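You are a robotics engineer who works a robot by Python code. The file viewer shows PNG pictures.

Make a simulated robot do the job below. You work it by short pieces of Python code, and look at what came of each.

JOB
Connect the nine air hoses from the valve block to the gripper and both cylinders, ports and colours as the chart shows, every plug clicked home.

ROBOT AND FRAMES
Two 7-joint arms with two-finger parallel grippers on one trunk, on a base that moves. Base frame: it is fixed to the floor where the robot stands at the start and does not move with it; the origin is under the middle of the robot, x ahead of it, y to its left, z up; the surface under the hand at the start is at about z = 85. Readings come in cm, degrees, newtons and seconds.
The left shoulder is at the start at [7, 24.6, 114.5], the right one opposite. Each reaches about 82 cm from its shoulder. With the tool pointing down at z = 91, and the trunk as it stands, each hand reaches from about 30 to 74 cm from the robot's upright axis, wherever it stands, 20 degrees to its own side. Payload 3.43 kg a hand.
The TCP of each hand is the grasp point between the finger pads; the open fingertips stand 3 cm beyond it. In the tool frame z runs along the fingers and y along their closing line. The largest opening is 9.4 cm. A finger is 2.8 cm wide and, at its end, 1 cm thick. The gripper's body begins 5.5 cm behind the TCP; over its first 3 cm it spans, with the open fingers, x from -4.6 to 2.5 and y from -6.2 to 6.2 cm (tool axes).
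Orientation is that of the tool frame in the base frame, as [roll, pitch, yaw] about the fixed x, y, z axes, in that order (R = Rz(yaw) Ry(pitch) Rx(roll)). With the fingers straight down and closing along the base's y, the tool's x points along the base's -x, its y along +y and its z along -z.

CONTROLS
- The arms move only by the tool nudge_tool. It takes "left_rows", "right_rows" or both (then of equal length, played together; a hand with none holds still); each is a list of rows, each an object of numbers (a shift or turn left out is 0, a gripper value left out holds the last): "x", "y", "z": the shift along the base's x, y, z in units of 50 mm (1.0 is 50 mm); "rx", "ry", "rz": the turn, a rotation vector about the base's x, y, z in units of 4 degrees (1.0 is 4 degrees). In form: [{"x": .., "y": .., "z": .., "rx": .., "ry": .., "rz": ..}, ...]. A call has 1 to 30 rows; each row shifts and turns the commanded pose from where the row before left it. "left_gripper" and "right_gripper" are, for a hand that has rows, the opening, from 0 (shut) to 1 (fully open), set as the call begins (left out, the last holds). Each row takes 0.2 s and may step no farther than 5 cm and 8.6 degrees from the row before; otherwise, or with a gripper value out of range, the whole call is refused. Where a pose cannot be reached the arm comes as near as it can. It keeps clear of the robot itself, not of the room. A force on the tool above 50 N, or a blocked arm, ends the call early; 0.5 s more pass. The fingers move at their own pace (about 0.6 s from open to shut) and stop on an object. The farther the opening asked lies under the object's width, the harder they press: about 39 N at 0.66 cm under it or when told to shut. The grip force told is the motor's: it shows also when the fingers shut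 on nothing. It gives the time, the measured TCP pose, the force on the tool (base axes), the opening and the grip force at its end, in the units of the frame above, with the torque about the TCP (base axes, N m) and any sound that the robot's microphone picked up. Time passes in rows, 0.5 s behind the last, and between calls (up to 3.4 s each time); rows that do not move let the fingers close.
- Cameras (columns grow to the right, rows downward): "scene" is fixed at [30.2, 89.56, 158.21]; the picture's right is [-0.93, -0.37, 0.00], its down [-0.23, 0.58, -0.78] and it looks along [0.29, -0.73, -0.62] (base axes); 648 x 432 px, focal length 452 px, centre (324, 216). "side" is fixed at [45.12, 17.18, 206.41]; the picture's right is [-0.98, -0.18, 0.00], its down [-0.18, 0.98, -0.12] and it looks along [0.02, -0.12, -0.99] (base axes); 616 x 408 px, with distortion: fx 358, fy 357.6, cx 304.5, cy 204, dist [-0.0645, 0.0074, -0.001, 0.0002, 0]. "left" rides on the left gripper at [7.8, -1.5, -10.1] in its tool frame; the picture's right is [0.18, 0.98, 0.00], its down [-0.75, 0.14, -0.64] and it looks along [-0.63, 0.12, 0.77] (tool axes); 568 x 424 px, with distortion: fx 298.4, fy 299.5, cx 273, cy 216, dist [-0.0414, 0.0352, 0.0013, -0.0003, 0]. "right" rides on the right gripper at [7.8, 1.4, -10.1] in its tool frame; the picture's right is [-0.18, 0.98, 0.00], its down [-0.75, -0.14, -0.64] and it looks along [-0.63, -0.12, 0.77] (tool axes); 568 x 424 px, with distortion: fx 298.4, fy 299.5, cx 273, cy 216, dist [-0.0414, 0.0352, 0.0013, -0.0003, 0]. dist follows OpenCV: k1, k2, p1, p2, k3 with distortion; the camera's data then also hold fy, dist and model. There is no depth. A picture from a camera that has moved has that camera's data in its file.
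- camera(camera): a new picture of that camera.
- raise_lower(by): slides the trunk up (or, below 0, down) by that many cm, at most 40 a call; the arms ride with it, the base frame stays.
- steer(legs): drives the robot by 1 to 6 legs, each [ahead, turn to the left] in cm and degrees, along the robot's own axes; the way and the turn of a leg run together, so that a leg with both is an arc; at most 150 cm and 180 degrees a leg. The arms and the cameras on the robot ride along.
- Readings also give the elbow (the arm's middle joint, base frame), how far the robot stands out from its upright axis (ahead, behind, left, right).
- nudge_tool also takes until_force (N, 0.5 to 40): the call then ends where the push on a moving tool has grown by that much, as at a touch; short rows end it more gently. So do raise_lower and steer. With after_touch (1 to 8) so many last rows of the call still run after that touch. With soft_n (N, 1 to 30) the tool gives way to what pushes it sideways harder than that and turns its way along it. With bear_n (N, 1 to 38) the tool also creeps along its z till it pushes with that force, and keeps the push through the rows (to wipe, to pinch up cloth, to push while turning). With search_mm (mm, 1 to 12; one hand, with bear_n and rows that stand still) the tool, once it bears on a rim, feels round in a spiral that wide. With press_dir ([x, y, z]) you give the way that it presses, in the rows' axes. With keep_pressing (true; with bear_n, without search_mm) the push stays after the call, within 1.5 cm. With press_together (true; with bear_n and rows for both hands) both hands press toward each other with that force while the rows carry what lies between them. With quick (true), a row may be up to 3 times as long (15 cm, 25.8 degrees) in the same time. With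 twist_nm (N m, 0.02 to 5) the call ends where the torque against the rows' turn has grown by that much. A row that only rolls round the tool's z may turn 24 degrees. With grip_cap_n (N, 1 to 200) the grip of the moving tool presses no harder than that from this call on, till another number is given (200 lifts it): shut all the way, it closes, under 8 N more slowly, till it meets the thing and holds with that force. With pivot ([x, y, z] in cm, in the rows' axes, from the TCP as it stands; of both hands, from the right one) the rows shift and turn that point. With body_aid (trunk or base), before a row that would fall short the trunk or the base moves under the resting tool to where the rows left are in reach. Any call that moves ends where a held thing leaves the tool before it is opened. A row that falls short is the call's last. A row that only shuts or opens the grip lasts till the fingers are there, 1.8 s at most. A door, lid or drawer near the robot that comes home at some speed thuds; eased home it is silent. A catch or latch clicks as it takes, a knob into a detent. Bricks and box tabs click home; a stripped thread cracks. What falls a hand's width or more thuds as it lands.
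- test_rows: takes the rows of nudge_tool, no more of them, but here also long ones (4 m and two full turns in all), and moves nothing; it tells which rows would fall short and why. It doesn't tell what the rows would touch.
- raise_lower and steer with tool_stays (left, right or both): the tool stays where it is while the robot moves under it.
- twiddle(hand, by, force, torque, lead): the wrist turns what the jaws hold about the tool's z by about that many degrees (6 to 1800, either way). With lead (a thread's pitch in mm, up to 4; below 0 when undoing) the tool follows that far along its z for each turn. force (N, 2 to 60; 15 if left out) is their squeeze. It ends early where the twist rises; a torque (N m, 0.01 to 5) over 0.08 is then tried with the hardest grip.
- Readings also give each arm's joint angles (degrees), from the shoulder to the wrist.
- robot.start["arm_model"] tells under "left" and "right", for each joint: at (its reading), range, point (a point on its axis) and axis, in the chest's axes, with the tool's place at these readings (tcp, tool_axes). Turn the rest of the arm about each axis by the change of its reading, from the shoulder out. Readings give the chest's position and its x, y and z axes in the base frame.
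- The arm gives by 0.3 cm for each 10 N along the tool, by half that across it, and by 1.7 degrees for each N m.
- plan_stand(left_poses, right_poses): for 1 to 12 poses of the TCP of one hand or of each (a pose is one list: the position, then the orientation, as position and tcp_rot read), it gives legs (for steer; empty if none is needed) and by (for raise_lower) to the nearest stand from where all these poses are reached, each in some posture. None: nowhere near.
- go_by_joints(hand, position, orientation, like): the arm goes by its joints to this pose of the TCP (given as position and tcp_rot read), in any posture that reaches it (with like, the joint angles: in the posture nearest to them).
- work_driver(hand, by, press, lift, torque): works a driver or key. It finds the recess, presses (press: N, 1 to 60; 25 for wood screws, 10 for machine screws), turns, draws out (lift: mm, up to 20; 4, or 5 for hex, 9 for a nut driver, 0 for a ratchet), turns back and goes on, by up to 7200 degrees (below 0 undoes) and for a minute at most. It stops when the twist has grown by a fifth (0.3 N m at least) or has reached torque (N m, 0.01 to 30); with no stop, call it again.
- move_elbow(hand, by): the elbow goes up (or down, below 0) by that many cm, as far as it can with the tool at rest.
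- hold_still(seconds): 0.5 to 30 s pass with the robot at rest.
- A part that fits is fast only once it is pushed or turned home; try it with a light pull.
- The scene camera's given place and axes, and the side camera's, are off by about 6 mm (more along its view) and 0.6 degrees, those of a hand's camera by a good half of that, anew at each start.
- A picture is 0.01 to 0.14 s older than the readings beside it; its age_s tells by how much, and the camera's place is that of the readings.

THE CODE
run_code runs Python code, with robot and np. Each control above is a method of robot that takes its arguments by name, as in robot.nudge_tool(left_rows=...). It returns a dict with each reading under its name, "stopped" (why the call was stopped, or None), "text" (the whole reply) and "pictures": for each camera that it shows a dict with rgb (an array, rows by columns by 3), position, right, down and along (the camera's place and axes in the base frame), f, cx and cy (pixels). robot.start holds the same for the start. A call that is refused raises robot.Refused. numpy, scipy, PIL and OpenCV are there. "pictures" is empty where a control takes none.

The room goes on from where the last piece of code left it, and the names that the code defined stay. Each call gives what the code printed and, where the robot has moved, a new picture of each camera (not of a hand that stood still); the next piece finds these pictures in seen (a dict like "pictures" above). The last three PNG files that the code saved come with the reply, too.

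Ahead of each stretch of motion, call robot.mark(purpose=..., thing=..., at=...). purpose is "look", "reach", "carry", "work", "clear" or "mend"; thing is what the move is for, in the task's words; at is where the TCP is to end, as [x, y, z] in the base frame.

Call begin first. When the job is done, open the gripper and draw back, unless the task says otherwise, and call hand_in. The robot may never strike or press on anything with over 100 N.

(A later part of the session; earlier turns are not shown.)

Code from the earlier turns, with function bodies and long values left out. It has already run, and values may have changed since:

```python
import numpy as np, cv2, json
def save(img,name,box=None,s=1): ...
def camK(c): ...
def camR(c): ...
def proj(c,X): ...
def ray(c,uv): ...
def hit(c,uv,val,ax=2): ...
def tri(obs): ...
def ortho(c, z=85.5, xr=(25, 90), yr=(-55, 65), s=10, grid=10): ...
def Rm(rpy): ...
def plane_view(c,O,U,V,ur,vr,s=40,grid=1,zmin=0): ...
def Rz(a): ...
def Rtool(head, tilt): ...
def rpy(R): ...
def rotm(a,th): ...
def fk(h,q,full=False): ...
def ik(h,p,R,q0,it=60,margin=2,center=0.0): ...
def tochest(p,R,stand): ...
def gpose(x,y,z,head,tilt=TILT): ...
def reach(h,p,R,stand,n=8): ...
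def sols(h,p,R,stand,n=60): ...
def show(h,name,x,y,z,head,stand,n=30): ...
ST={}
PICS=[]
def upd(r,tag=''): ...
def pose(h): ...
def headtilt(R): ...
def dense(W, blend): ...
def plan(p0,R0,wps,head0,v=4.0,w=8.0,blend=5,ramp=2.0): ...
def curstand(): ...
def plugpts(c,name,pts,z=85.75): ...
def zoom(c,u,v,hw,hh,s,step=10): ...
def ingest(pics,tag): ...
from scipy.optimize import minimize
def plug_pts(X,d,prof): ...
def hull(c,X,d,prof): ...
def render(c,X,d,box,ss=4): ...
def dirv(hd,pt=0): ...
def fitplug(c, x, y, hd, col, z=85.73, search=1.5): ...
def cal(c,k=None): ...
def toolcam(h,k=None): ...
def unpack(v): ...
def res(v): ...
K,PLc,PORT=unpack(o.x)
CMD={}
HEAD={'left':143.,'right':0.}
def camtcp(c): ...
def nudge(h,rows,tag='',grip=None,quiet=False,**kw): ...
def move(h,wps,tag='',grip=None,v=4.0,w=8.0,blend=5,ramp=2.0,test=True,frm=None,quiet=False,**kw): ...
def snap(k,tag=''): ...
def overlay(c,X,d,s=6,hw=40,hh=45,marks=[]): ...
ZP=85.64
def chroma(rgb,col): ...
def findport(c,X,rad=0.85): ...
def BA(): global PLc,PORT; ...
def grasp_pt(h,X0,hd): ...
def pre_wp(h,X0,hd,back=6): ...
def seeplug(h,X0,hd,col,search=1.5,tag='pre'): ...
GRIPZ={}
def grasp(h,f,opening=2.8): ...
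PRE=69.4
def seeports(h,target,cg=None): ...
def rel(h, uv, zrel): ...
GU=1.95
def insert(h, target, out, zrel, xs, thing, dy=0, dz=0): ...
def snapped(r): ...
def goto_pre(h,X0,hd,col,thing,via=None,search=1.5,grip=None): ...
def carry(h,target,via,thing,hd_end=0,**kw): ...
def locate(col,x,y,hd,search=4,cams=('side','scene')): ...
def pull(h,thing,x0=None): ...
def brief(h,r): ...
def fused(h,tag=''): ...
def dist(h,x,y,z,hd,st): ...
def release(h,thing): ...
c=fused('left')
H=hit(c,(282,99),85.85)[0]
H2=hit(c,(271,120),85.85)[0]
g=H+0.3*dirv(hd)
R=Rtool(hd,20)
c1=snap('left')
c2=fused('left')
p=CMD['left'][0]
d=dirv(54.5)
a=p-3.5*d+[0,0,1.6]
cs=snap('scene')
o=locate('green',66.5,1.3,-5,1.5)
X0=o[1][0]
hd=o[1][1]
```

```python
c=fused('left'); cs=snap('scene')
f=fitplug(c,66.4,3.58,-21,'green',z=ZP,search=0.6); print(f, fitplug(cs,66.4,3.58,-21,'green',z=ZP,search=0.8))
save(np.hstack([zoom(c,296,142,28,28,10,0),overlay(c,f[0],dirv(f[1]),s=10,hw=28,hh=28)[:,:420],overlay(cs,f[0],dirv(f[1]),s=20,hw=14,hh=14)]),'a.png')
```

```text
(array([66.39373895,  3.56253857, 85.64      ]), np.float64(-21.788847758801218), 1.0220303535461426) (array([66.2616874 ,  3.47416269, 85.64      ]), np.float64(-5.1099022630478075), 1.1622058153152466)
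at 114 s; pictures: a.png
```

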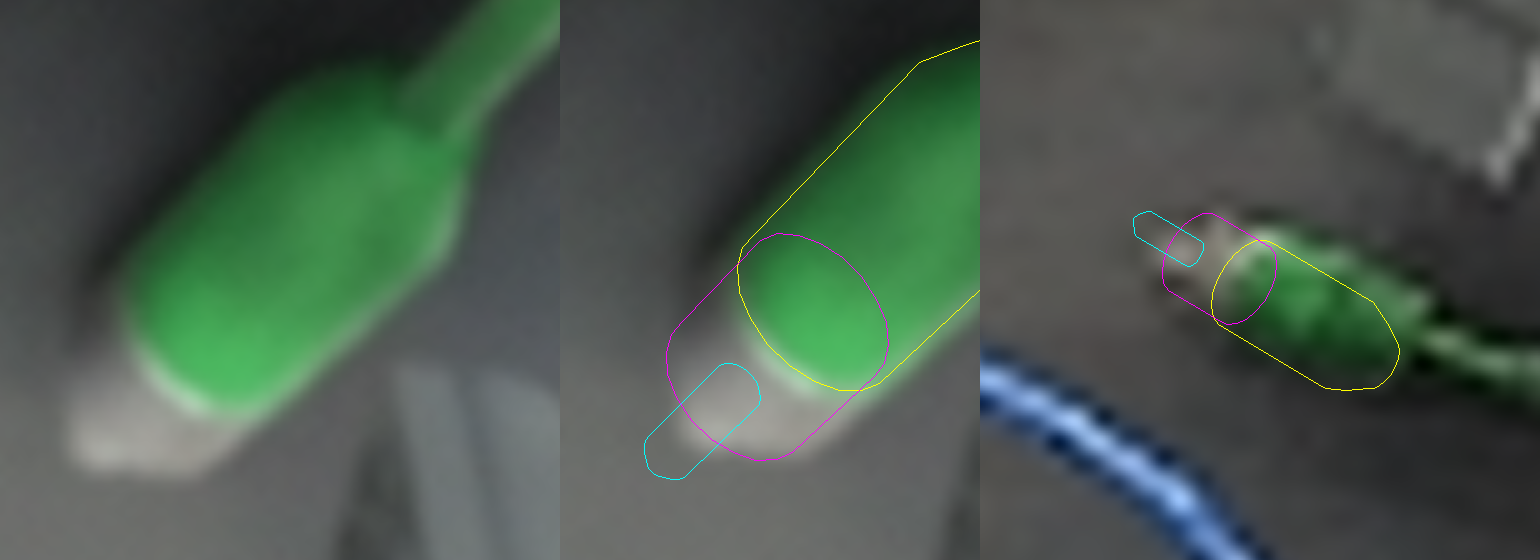

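```python
def fit3d(cams,X,hd,col,pitch=0):
    data=[]
    for c in cams:
        sc=c['f']/np.linalg.norm(c['position']-X); uv=proj(c,X-dirv(hd)*1.2)[0]; m=int(sc*3.0)+3
        box=(int(uv[0])-m,int(uv[1])-m,int(uv[0])+m,int(uv[1])+m)
        ch=chroma(c['rgb'][box[1]:box[3],box[0]:box[2]],col); bg=np.median(ch); top=np.percentile(ch,99)
        M=np.clip((ch-bg-0.25*(top-bg))/(0.65*(top-bg)),0,1); data.append((c,box,M,1/sc))
    def geo(v):
        pt=v[3]*20; d=dirv(v[2]*20,pt)
        z=85+max(0.64*np.cos(np.radians(pt))-0.95*np.sin(np.radians(pt))-0.05,0.64+max(1.8*np.sin(np.radians(pt)),0))
        return np.array([v[0],v[1],z]),d
    def cost(v):
        X_,d=geo(v); t=0
        for j,(c,box,M,w) in enumerate(data):
            sh=np.r_[v[4:6],0] if j else 0
            t+=((render(c,X_+sh,d,box,ss=6)-M)**2).sum()*w
        return t+((v[4:6]/0.15)**2).sum()*0.1
    v=np.array([X[0],X[1],hd/20,pitch/20,0,0]); 
    for k in range(2):
        o=minimize(cost,v,method='Nelder-Mead',options=dict(initial_simplex=np.vstack([v,v+np.diag([.15,.15,.3,-.3,.1,.1])]),xatol=0.005,fatol=0.001,maxfev=600)); v=o.x
    X_,d=geo(v); return X_,v[2]*20,v[3]*20,v[4:6],o.fun
F3=fit3d([c,cs],f[0],-18,'green',-8); print(F3)
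print(fit3d([c],f[0],-18,'green',-8))
d=dirv(F3[1],F3[2])
save(np.hstack([overlay(c,F3[0],d,s=8,hw=36,hh=30),overlay(cs,F3[0]+np.r_[F3[3],0],d,s=16,hw=18,hh=15)]),'a.png')
```

```text
(array([66.22746841,  3.60385737, 85.7102549 ]), np.float64(-17.041329751631785), np.float64(-7.615605071326172), array([-0.09533035, -0.07320657]), np.float64(12.813161179392447))
(array([66.34114349,  3.6017081 , 85.65790888]), np.float64(-18.74134152156772), np.float64(-4.203265749299025), array([0.00451681, 0.02782619]), np.float64(11.68173411402833))
at 114 s; pictures: a.png
```

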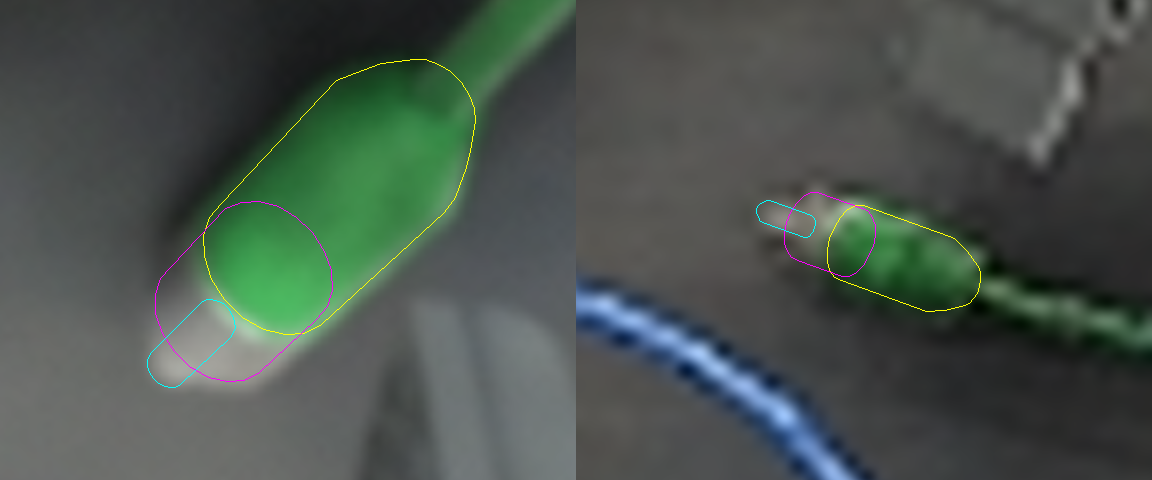

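```python
def grasp_p(h,X0,hd,pt,zrel=2.65,opening=2.6,gu=None):
    d=dirv(hd,pt); n_=dirv(hd,pt+90); g=X0-(gu or GU)*d+zrel*n_; tl=20+pt; R=Rtool(hd,tl)
    move(h,[list(g-1.8*R[:,2])+[hd,tl],list(g)+[hd,tl]],'down',grip=opening,v=1.8,blend=1,ramp=2,quiet=True)
    F=ST[h+'_ft_force']
    r=nudge(h,[{},{}],'grip',grip=0); print('force at bottom',F)
    c=fused(h,'grip'); GRIPZ[h]=85.66+(CMD[h][0]-X0)@n_; print('grip at',np.round(CMD[h][0],2),'zrel',round(GRIPZ[h]-85.66,2),'ahead',round((X0-CMD[h][0])@d,2))
    assert 1.05<ST[h+'_gripper_width']<1.45,'odd width'
    return c
cg=grasp_p('left',F3[0],F3[1],-8)
y=PORT['V2'][1]; z=PORT['V2'][2]+GRIPZ['left']-85.66+0.03; p=CMD['left'][0]
robot.mark(purpose="carry",thing="green hose plug to valve 2",at=[71.7,y,91.0])
r=move('left',[[p[0]-0.5,p[1]+0.5,94,-12,16],[65,y,94.5,0,20],[67,y,z+0.4,0,20],[PRE,y,z,0,20]],'preV2',blend=3,v=3,ramp=1.5)
out=seeports('left','V2',cg)
```

```text
t 116.4 l [64.65, 4.14, 88.59] [-179.8, 12.2, 163.0] F [0.1, 0.5, -0.3] w 1.21 q [157, 35, -27, 114, -37, -24, 34] |  []
force at bottom [0.3, 0.1, 0.0]
grip at [64.71  4.13 88.59] zrel 2.62 ahead 1.99
t 118.7 l [69.36, 12.92, 91.02] [-179.9, 19.9, 179.7] F [0.8, -0.5, 0.8] w 1.21 q [161, 34, -40, 111, -35, -17, 35] |  []
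est [69.36 12.83 90.92] [('V4', [0.07, 0.11]), ('V5', [0.08, 0.12])]
at 119 s; pictures: scene, left, side, a.png
```

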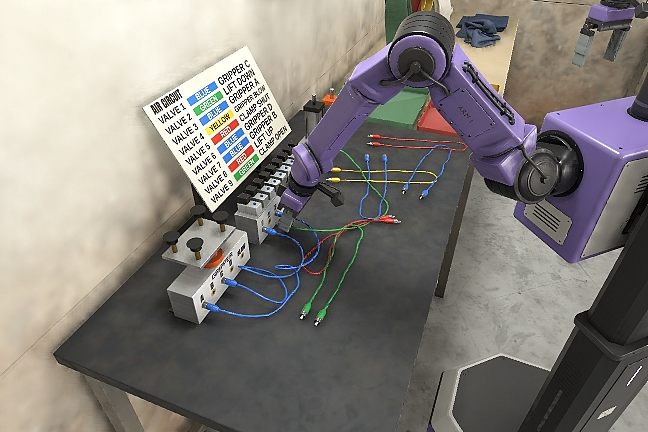

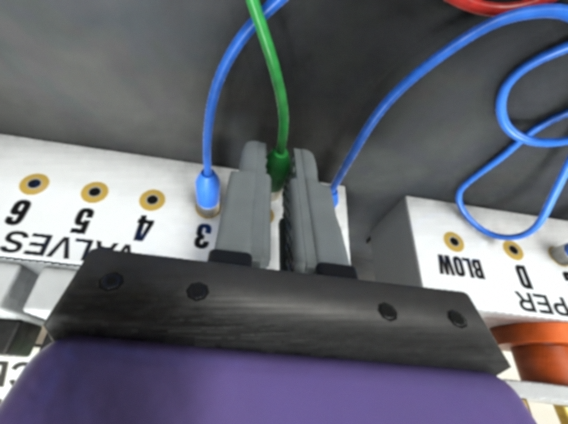

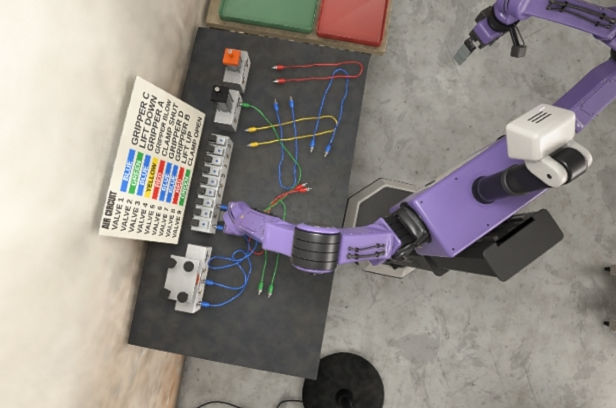

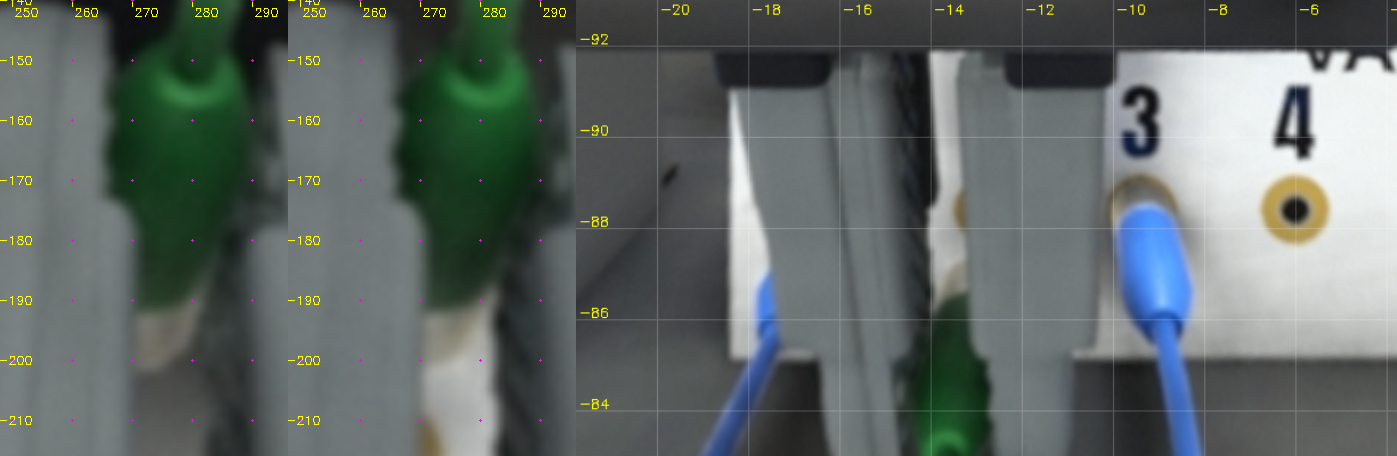

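```python
r=insert('left','V2',out,2.62,71.75,'green hose plug into valve 2')
ok=snapped(r) and pull('left','the plug in valve 2')
cs=snap('scene'); cd=snap('side')
i49=[i for i,x in enumerate(PICS) if x['name']=='left' and x['tag']=='pre']
save(np.hstack([zoom(PICS[i49[1]],500,130,68,75,4,0),zoom(PICS[i49[2]],490,190,78,75,4,0)]),'a.png')
save(zoom(cs,385,200,75,62,8,0),'b.png')
```

```text
t 121.4 l [71.79, 12.74, 91.0] [-179.9, 19.4, 179.4] F [-11.0, -3.8, -1.2] w 1.21 q [160, 38, -38, 104, -33, -23, 34] |  ['heard: snap']
aim 12.85 91.03 M [-0.06, 0.27, -0.08]
pull [4.2, -0.7, 0.4] moved -0.06 HOLDS
at 123 s; pictures: scene, left, side, a.png, b.png
```

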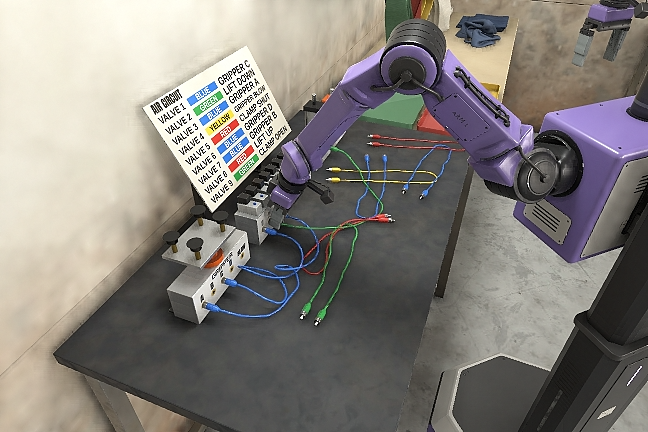

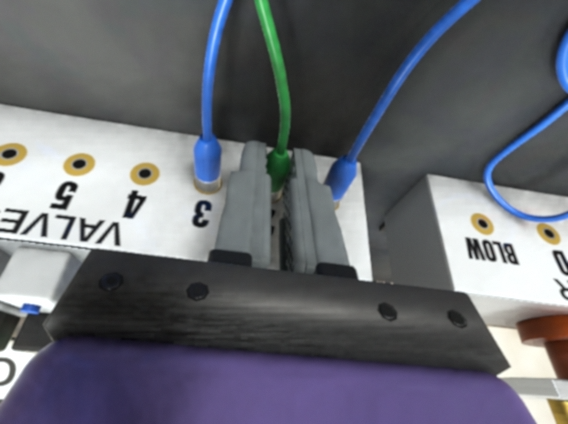

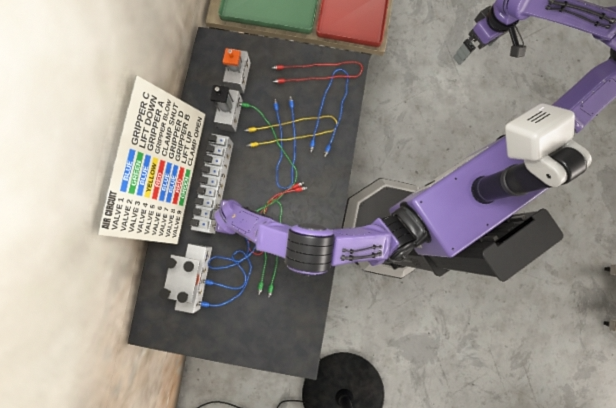

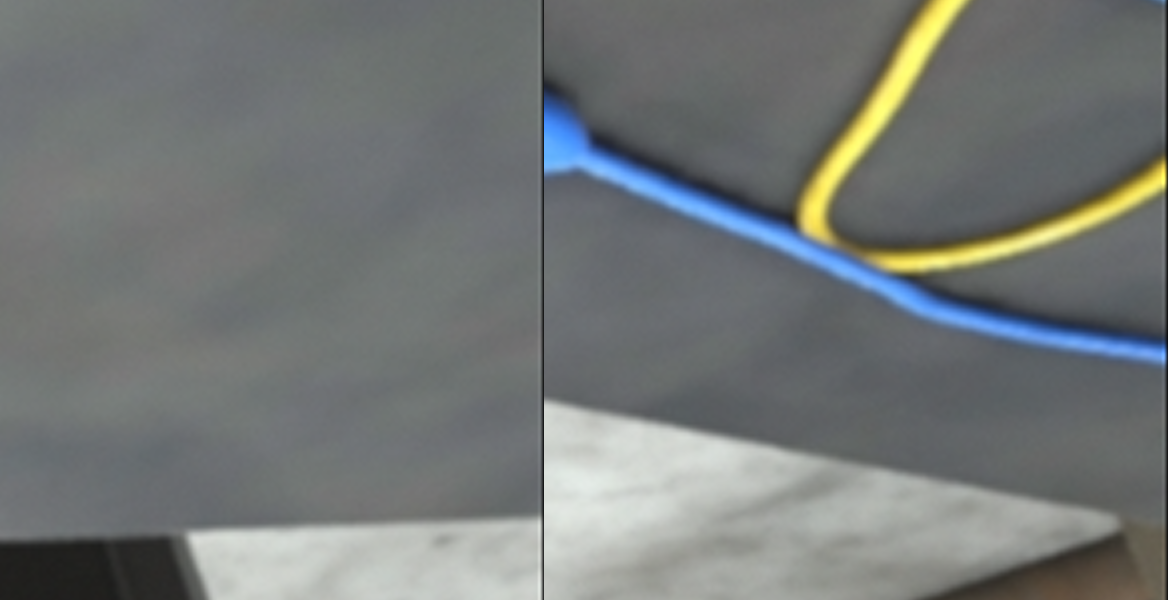

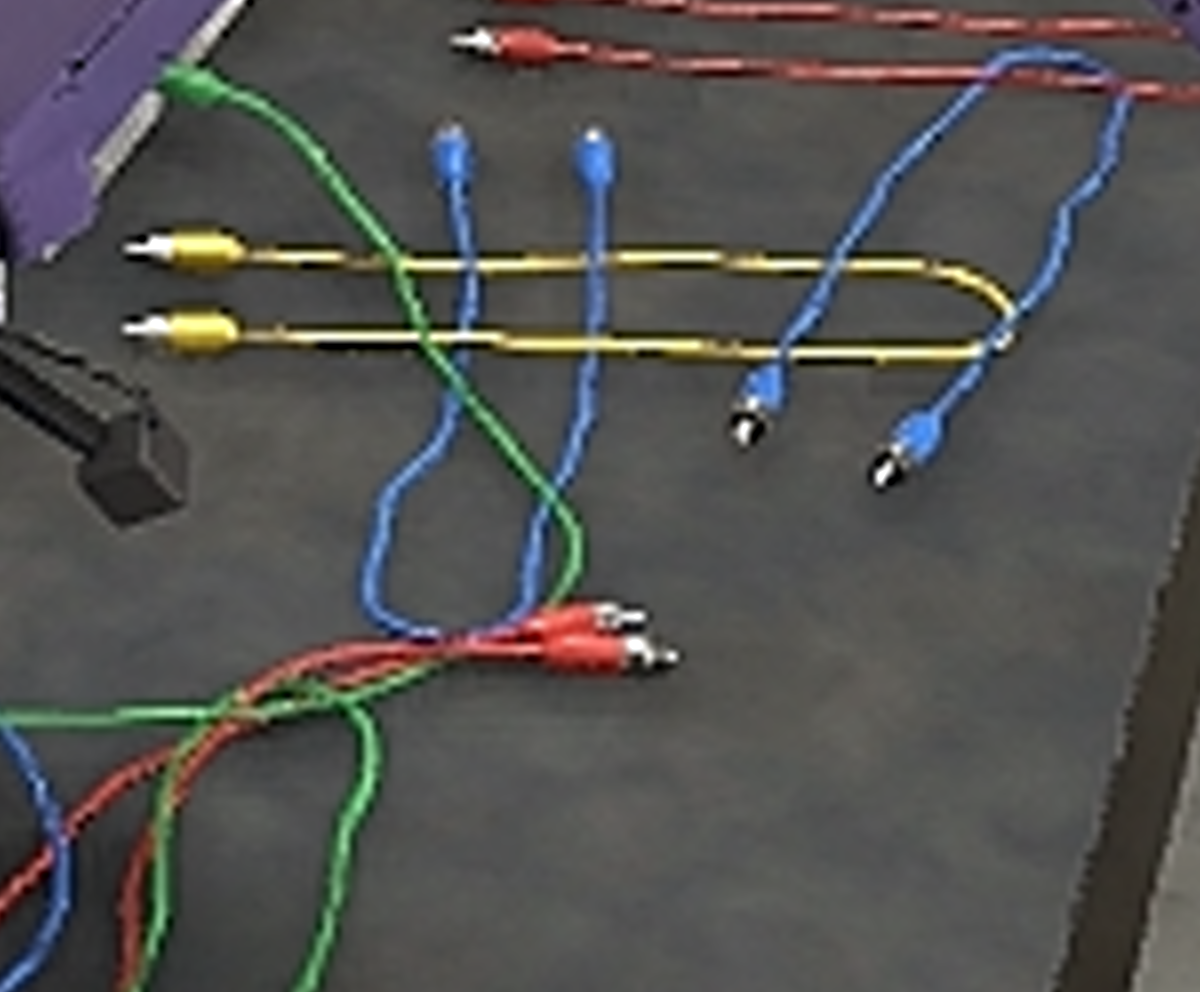

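```python
save(np.hstack([zoom(PICS[i49[2]],525,95,40,40,5,0),zoom(PICS[i49[3]],510,225,55,40,5,0),zoom(PICS[1],240,130,45,40,5,0)]),'a.png')
save(ortho(cd,z=85.6,xr=(34,77),yr=(-52,45),s=13,grid=10),'b.png')
```

```text
at 123 s; pictures: a.png, b.png
```

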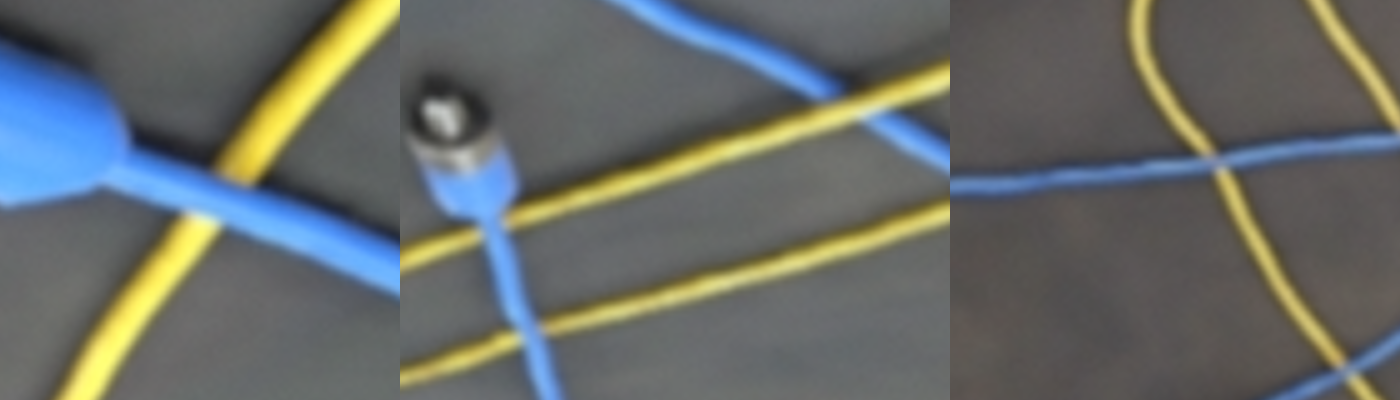

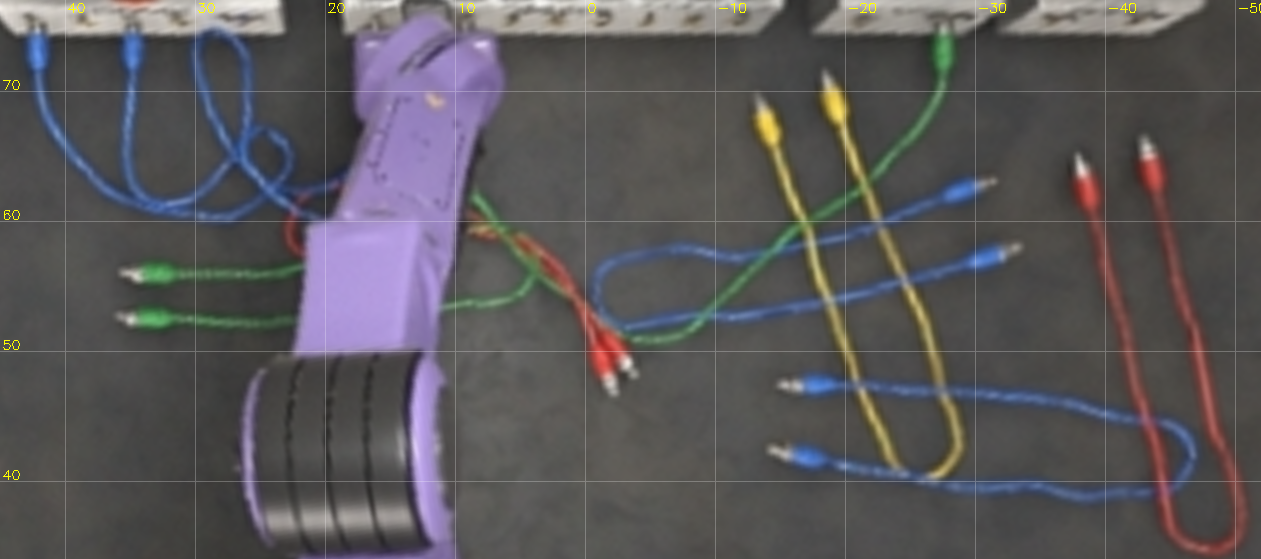

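```python
o=locate('blue',47.3,-16.8,86,1.0)
X0=np.array([47.5,-16.8,ZP]); hd=86
p=release('left','green hose plug in valve 2')
try:
    f=goto_pre('left',X0,hd,'blue','plug of the third blue hose',via=[[62,2,98.5,15,20]])
except RuntimeError as e: print(e)
```

```text
side [ 47.47 -16.72  85.64] 89 1.59
scene [ 47.64 -16.58  85.64] 83 1.41
t 127.9 l [47.18, -20.85, 93.89] [-179.8, 19.9, -93.7] F [0.4, -0.4, -0.2] w 2.09 q [141, -15, 3, 97, 16, -69, 164] |  []
fit [ 47.54 -17.05  85.64] 88.4 1.09 est [ 47.16 -20.82  93.88]
at 128 s; pictures: scene, left, side, a.png
```

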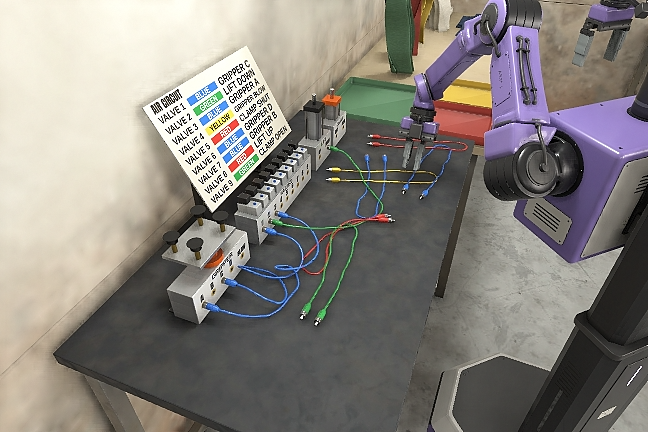

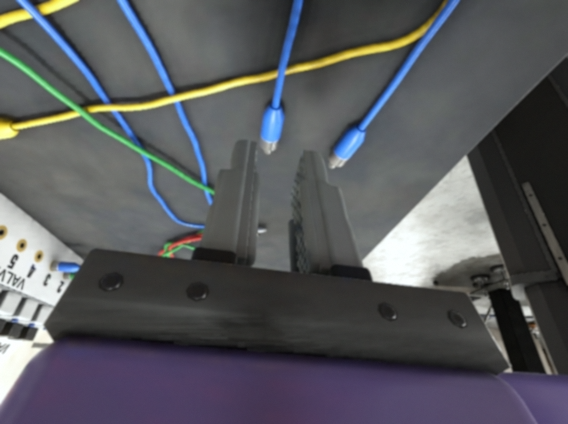

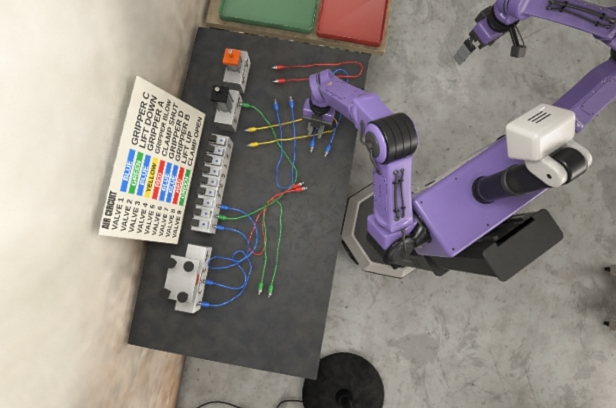

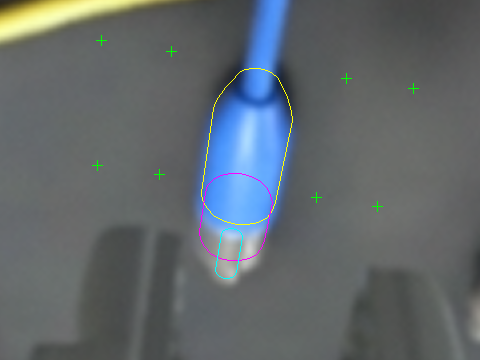

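```python
cg=grasp('left',f)
r=carry('left','V6',[[57,-4,97,15,20]],'blue hose plug to valve 6')
out=seeports('left','V6',cg)
```

```text
t 130.5 l [47.73, -19.03, 88.37] [-180.0, 19.9, -91.8] F [-0.1, 0.0, 0.1] w 1.21 q [134, -15, 1, 99, 15, -60, 162] |  []
force at bottom [-0.3, -0.2, 0.1]
grip at [ 47.56 -19.01  88.35]
t 133.9 l [69.39, -0.57, 90.91] [-179.9, 19.6, -179.9] F [-0.6, 0.0, 0.5] w 1.21 q [150, 33, -17, 106, -52, -29, 72] |  []
est [69.39 -0.68 90.91] [('V4', [-0.11, 0.01]), ('V7', [-0.05, 0.05]), ('V8', [-0.07, 0.05]), ('V9', [-0.02, 0.06])]
at 134 s; pictures: scene, left, side, a.png
```

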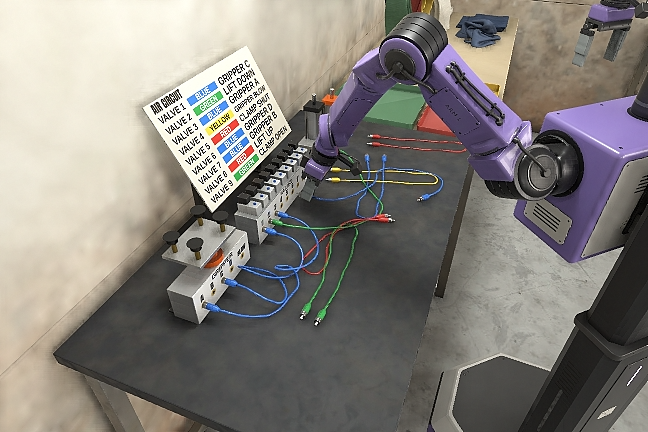

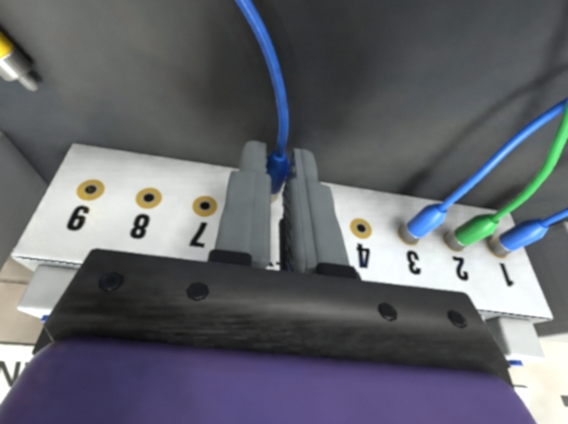

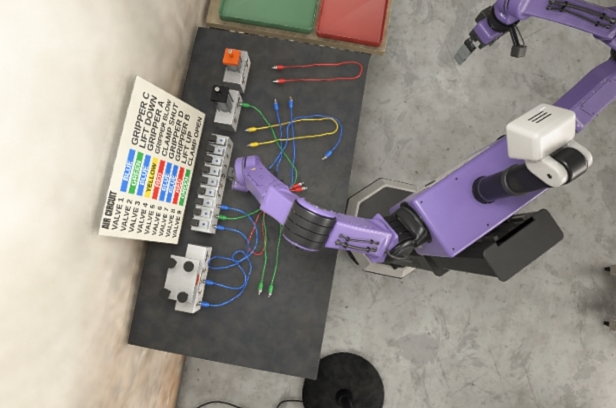

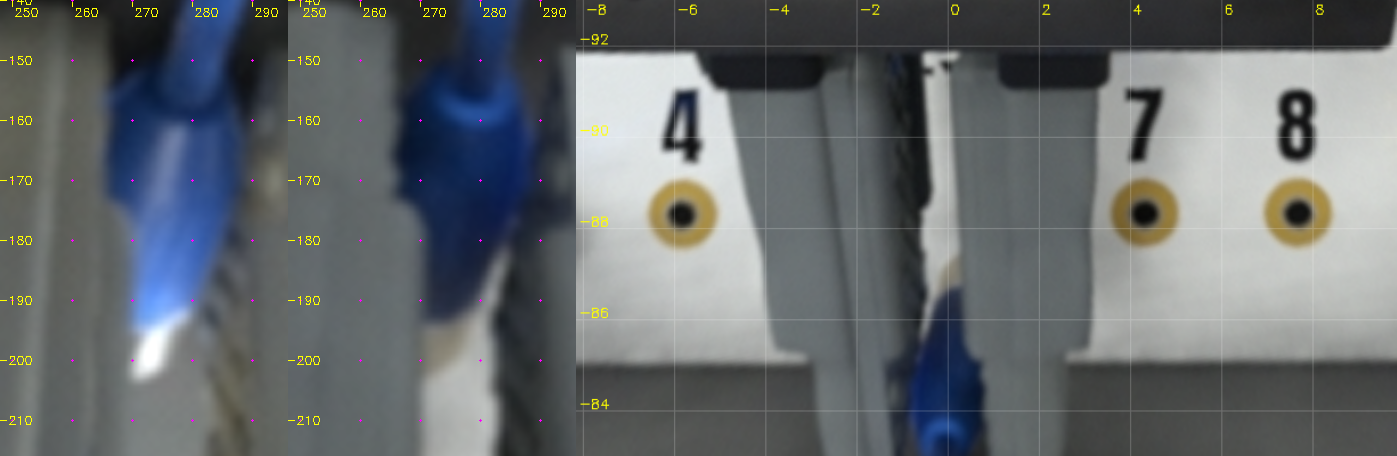

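```python
r=insert('left','V6',out,2.64,71.65,'blue hose plug into valve 6')
ok=snapped(r) and pull('left','the plug in valve 6')
x=hit(snap('scene'),(423,198.5),ZP)[0]; print(x)
o=locate('blue',x[0],x[1],60,1.5)
if ok and np.linalg.norm(o[0][0]-o[1][0])<1:
    p=release('left','blue hose plug in valve 6')
    f=goto_pre('left',(o[0][0]+o[1][0])/2,(o[0][1]+o[1][1])/2,'blue','second plug of the third blue hose',via=[[61,-6,98.5,12,20]])
```

```text
t 136.7 l [71.57, -0.83, 91.05] [-179.9, 18.7, -180.0] F [-17.9, 0.5, -2.8] w 1.21 q [148, 37, -14, 100, -48, -35, 68] |  ['heard: snap']
aim -0.9 90.97 M [0.01, 0.6, 0.0]
pull [5.6, -0.3, -1.1] moved -0.07 HOLDS
[ 41.72224065 -14.21586036  85.64      ]
side [ 41.92 -14.5   85.64] 54 1.63
scene [ 42.19 -15.17  85.64] 37 1.37
t 143.5 l [38.87, -17.86, 94.18] [-179.9, 19.9, -135.0] F [0.3, -0.3, 0.2] w 2.09 q [156, -14, 21, 121, -8, -50, 147] |  []
fit [ 41.96 -14.49  85.64] 58.5 1.09 est [ 38.96 -17.82  94.05]
at 143 s; pictures: scene, left, side, a.png
```

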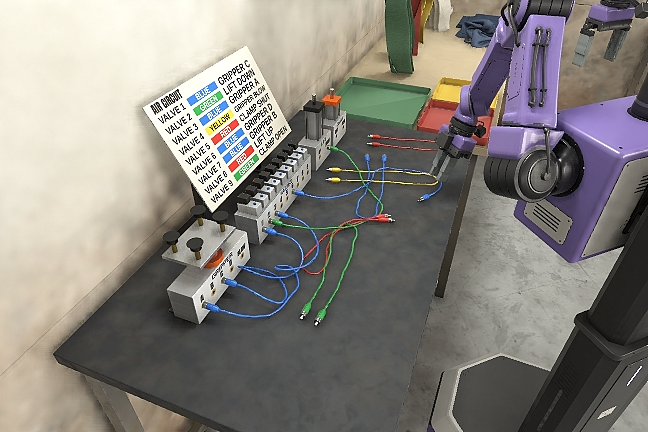

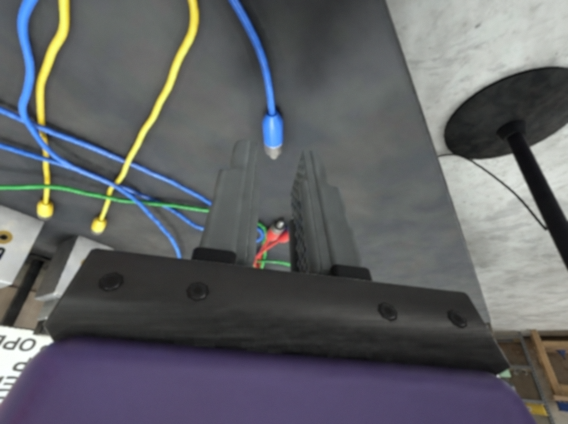

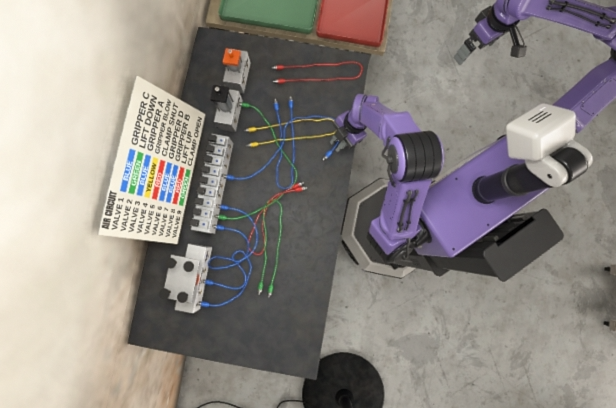

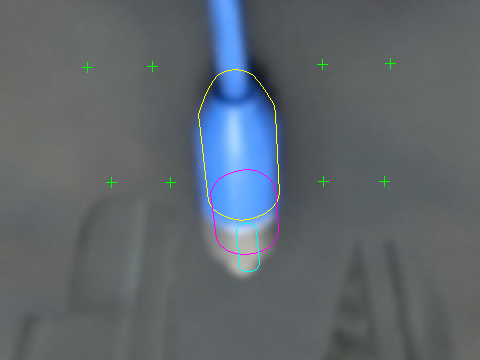

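```python
cg=grasp('left',f)
r=carry('left','D',[[50,-9,107,40,20],[56,14,106,10,20],[60,30.7,97,0,20]],'blue hose plug to gripper D')
out=seeports('left','D',cg)
```

```text
t 145.9 l [40.85, -16.1, 88.63] [179.8, 19.7, -121.6] F [0.5, -1.0, 0.4] w 1.13 q [145, -15, 14, 118, -9, -44, 154] |  []
force at bottom [-0.6, 0.4, -0.1]
grip at [ 40.82 -16.07  88.4 ]
Traceback (most recent call last):
  File "code59", line 3, in <module>
    r=carry('left','D',[[50,-9,107,40,20],[56,14,106,10,20],[60,30.7,97,0,20]],'blue hose plug to gripper D')
  File "code33", line 7, in carry
    return move(h,W,'pre'+target,blend=5,w=8.5,ramp=1.5,**kw)
  File "code17", line 28, in move
    if 'every row is in reach' not in t: raise RuntimeError('NOT RUN: '+t)
                                         ^^^^^^^^^^^^^^^^^^^^^^^^^^^^^^^^^
RuntimeError: NOT RUN: left hand would fall short: row 9, 10, 11, 12, 13, 14, 15, 16, 17 (row 9: joint 1, 7 at its end (1 is at the shoulder); short by 2.1 cm and 2.0 degrees; another posture of the arm reaches the last pose; with body_aid the robot looks for a place from which the rows are in reach)
at 146 s; pictures: scene, left, side
```

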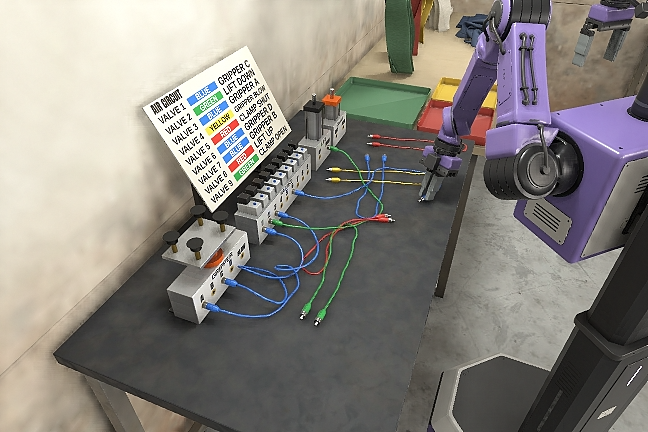

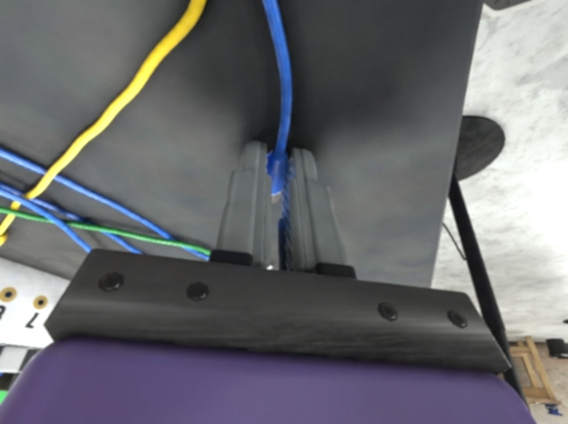

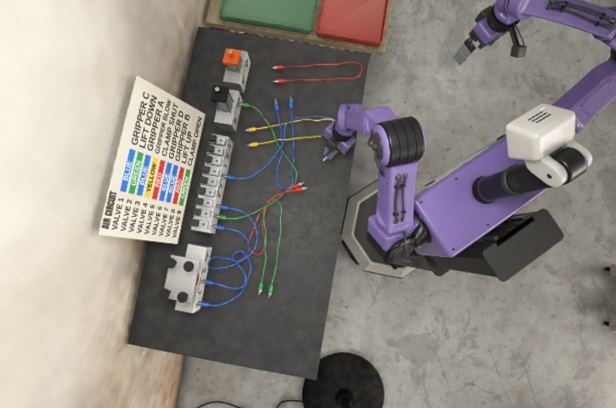

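```python
def test(h,wps,**kw):
    rows,Q=plan(*CMD[h],wps,HEAD[h],4.0,8.5,5,1.5)
    if len(rows)>30: rows,Q=plan(*CMD[h],wps,HEAD[h],4.0*len(rows)/28,8.5*len(rows)/28,5,1.0)
    return robot.test_rows(**{h+'_rows':rows})['text'][:230]
def carryW(h,target,via,hd_end=0):
    y=PORT[target][1]; p=CMD[h][0]; hd0=HEAD[h]; z=PORT[target][2]+GRIPZ[h]-85.66+0.03
    return [[p[0],p[1],95,hd0+(hd_end-hd0)*0.04,20]]+via+[[65.5,y,z+0.8,hd_end,20],[PRE,y,z,hd_end,20]]
for via in([[56,-10,105,20,20],[62,14,103,0,20],[62,30.7,97,0,20]],[[54,-10,101,25,20],[60,14,100,0,20],[61,30.7,96,0,20]],[[54,-10,99,25,20],[61,14,98,0,20],[62,30.7,96,0,20]]):
    print(test('left',carryW('left','D',via)))
```

```text
every row is in reach
every row is in reach
every row is in reach
at 146 s; pictures: scene, side
```

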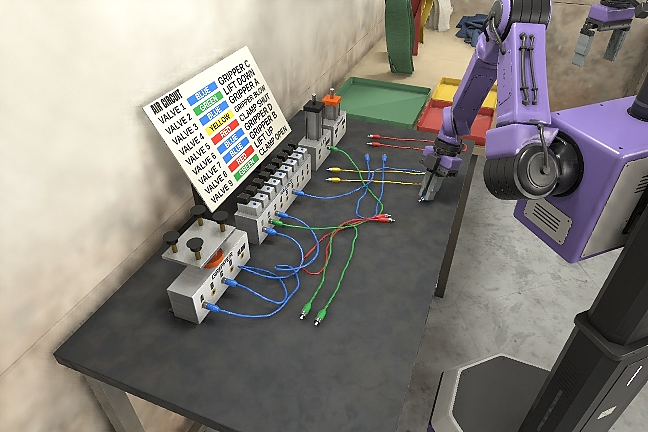

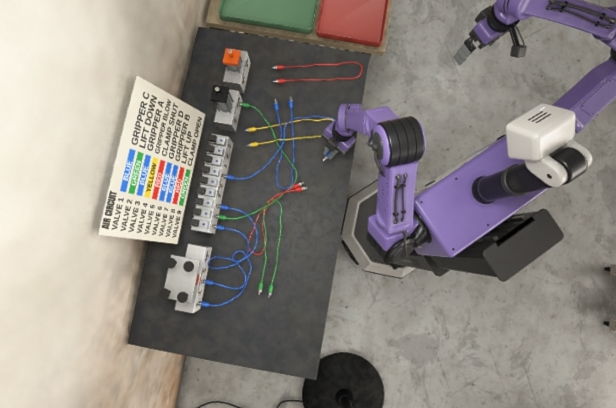

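```python
r=carry('left','D',[[56,-10,105,20,20],[61,14,103,0,20],[62,30.7,97,0,20]],'blue hose plug to gripper D')
out=seeports('left','D',cg)
```

```text
t 151.3 l [69.29, 30.76, 90.93] [-179.9, 20.4, 180.0] F [-0.4, 0.0, -0.3] w 1.13 q [139, 136, 68, 100, -91, -108, 47] |  []
est [69.38 30.75 90.95] [('B', [0.01, 0.08]), ('BLOW', [0.01, 0.1])]
at 151 s; pictures: scene, left, side, a.png
```

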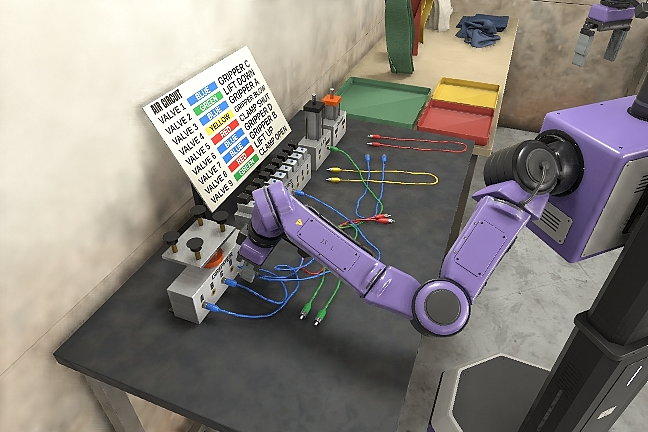

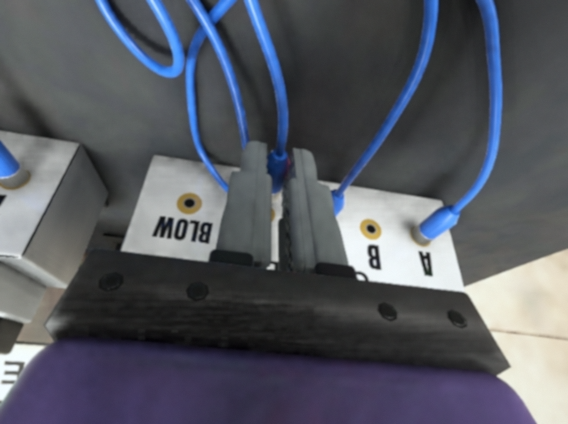

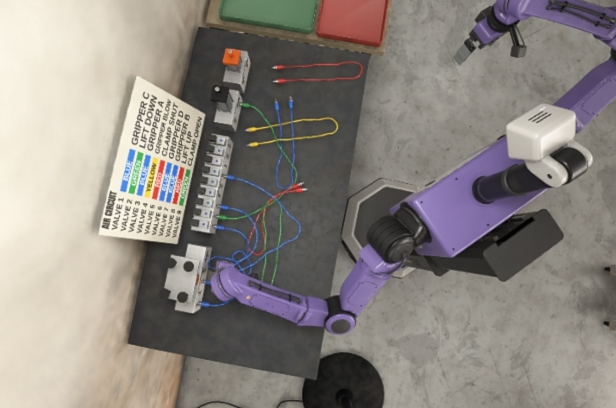

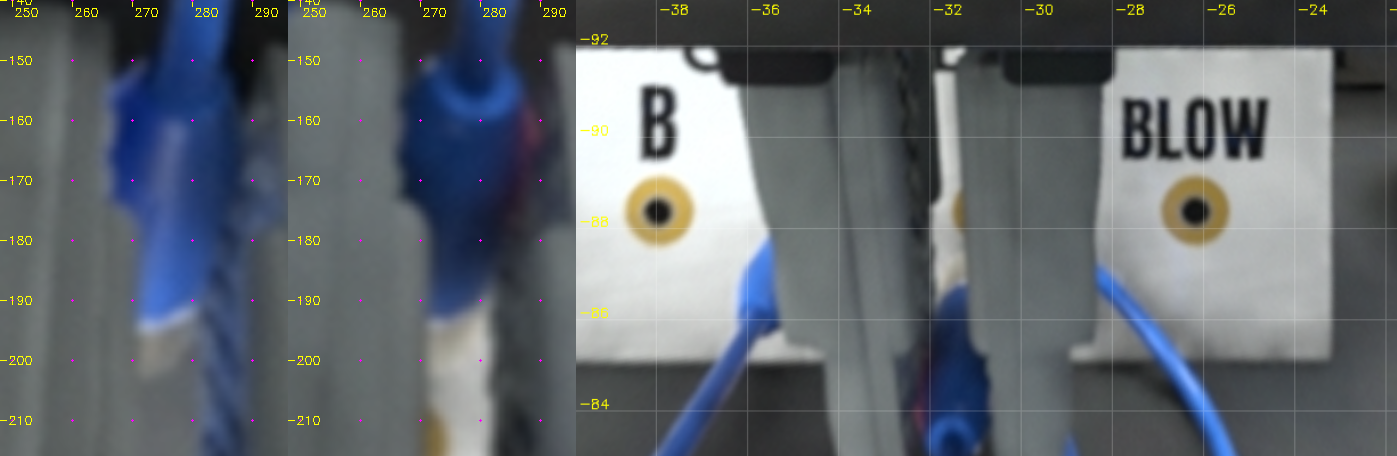

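```python
print(ST['left_elbow'],ST['chest position'])
q=np.array(ST['left_joint angles']); st=curstand()
_,_,pts,_=fk('left',q,True); print(np.round(pts@Rz(st[2]).T+[st[0],st[1],st[3]],1))
```

```text
[30.88, 35.13, 99.55] [0.04, -0.02, 114.3]
[[ 17.7   7.  114.3]
 [ 22.8  11.7 114.3]
 [ 24.4  18.8 109.6]
 [ 30.9  35.3  99.3]
 [ 41.8  35.4 101.3]
 [ 62.8  30.7 108.7]
 [ 64.7  30.7 103.5]]
at 151 s; pictures: none, as the robot has not moved
```

```python
r=insert('left','D',out,2.69,71.6,'blue hose plug into gripper D')
ok=snapped(r) and pull('left','the plug in gripper D')
print(ST['left_elbow'])
cs=snap('scene'); cd=snap('side')
save(ortho(cd,z=85.6,xr=(34,77),yr=(-52,45),s=13,grid=10),'b.png')
```

```text
t 154.0 l [71.67, 30.72, 91.05] [-180.0, 19.3, 179.9] F [-18.5, -1.6, -2.4] w 1.13 q [140, 131, 65, 94, -90, -107, 46] |  ['heard: snap']
aim 30.75 91.07 M [-0.03, 0.48, -0.06]
pull [9.0, 1.4, -0.3] moved -0.18 HOLDS
[32.74, 34.93, 99.81]
at 155 s; pictures: scene, left, side, b.png
```

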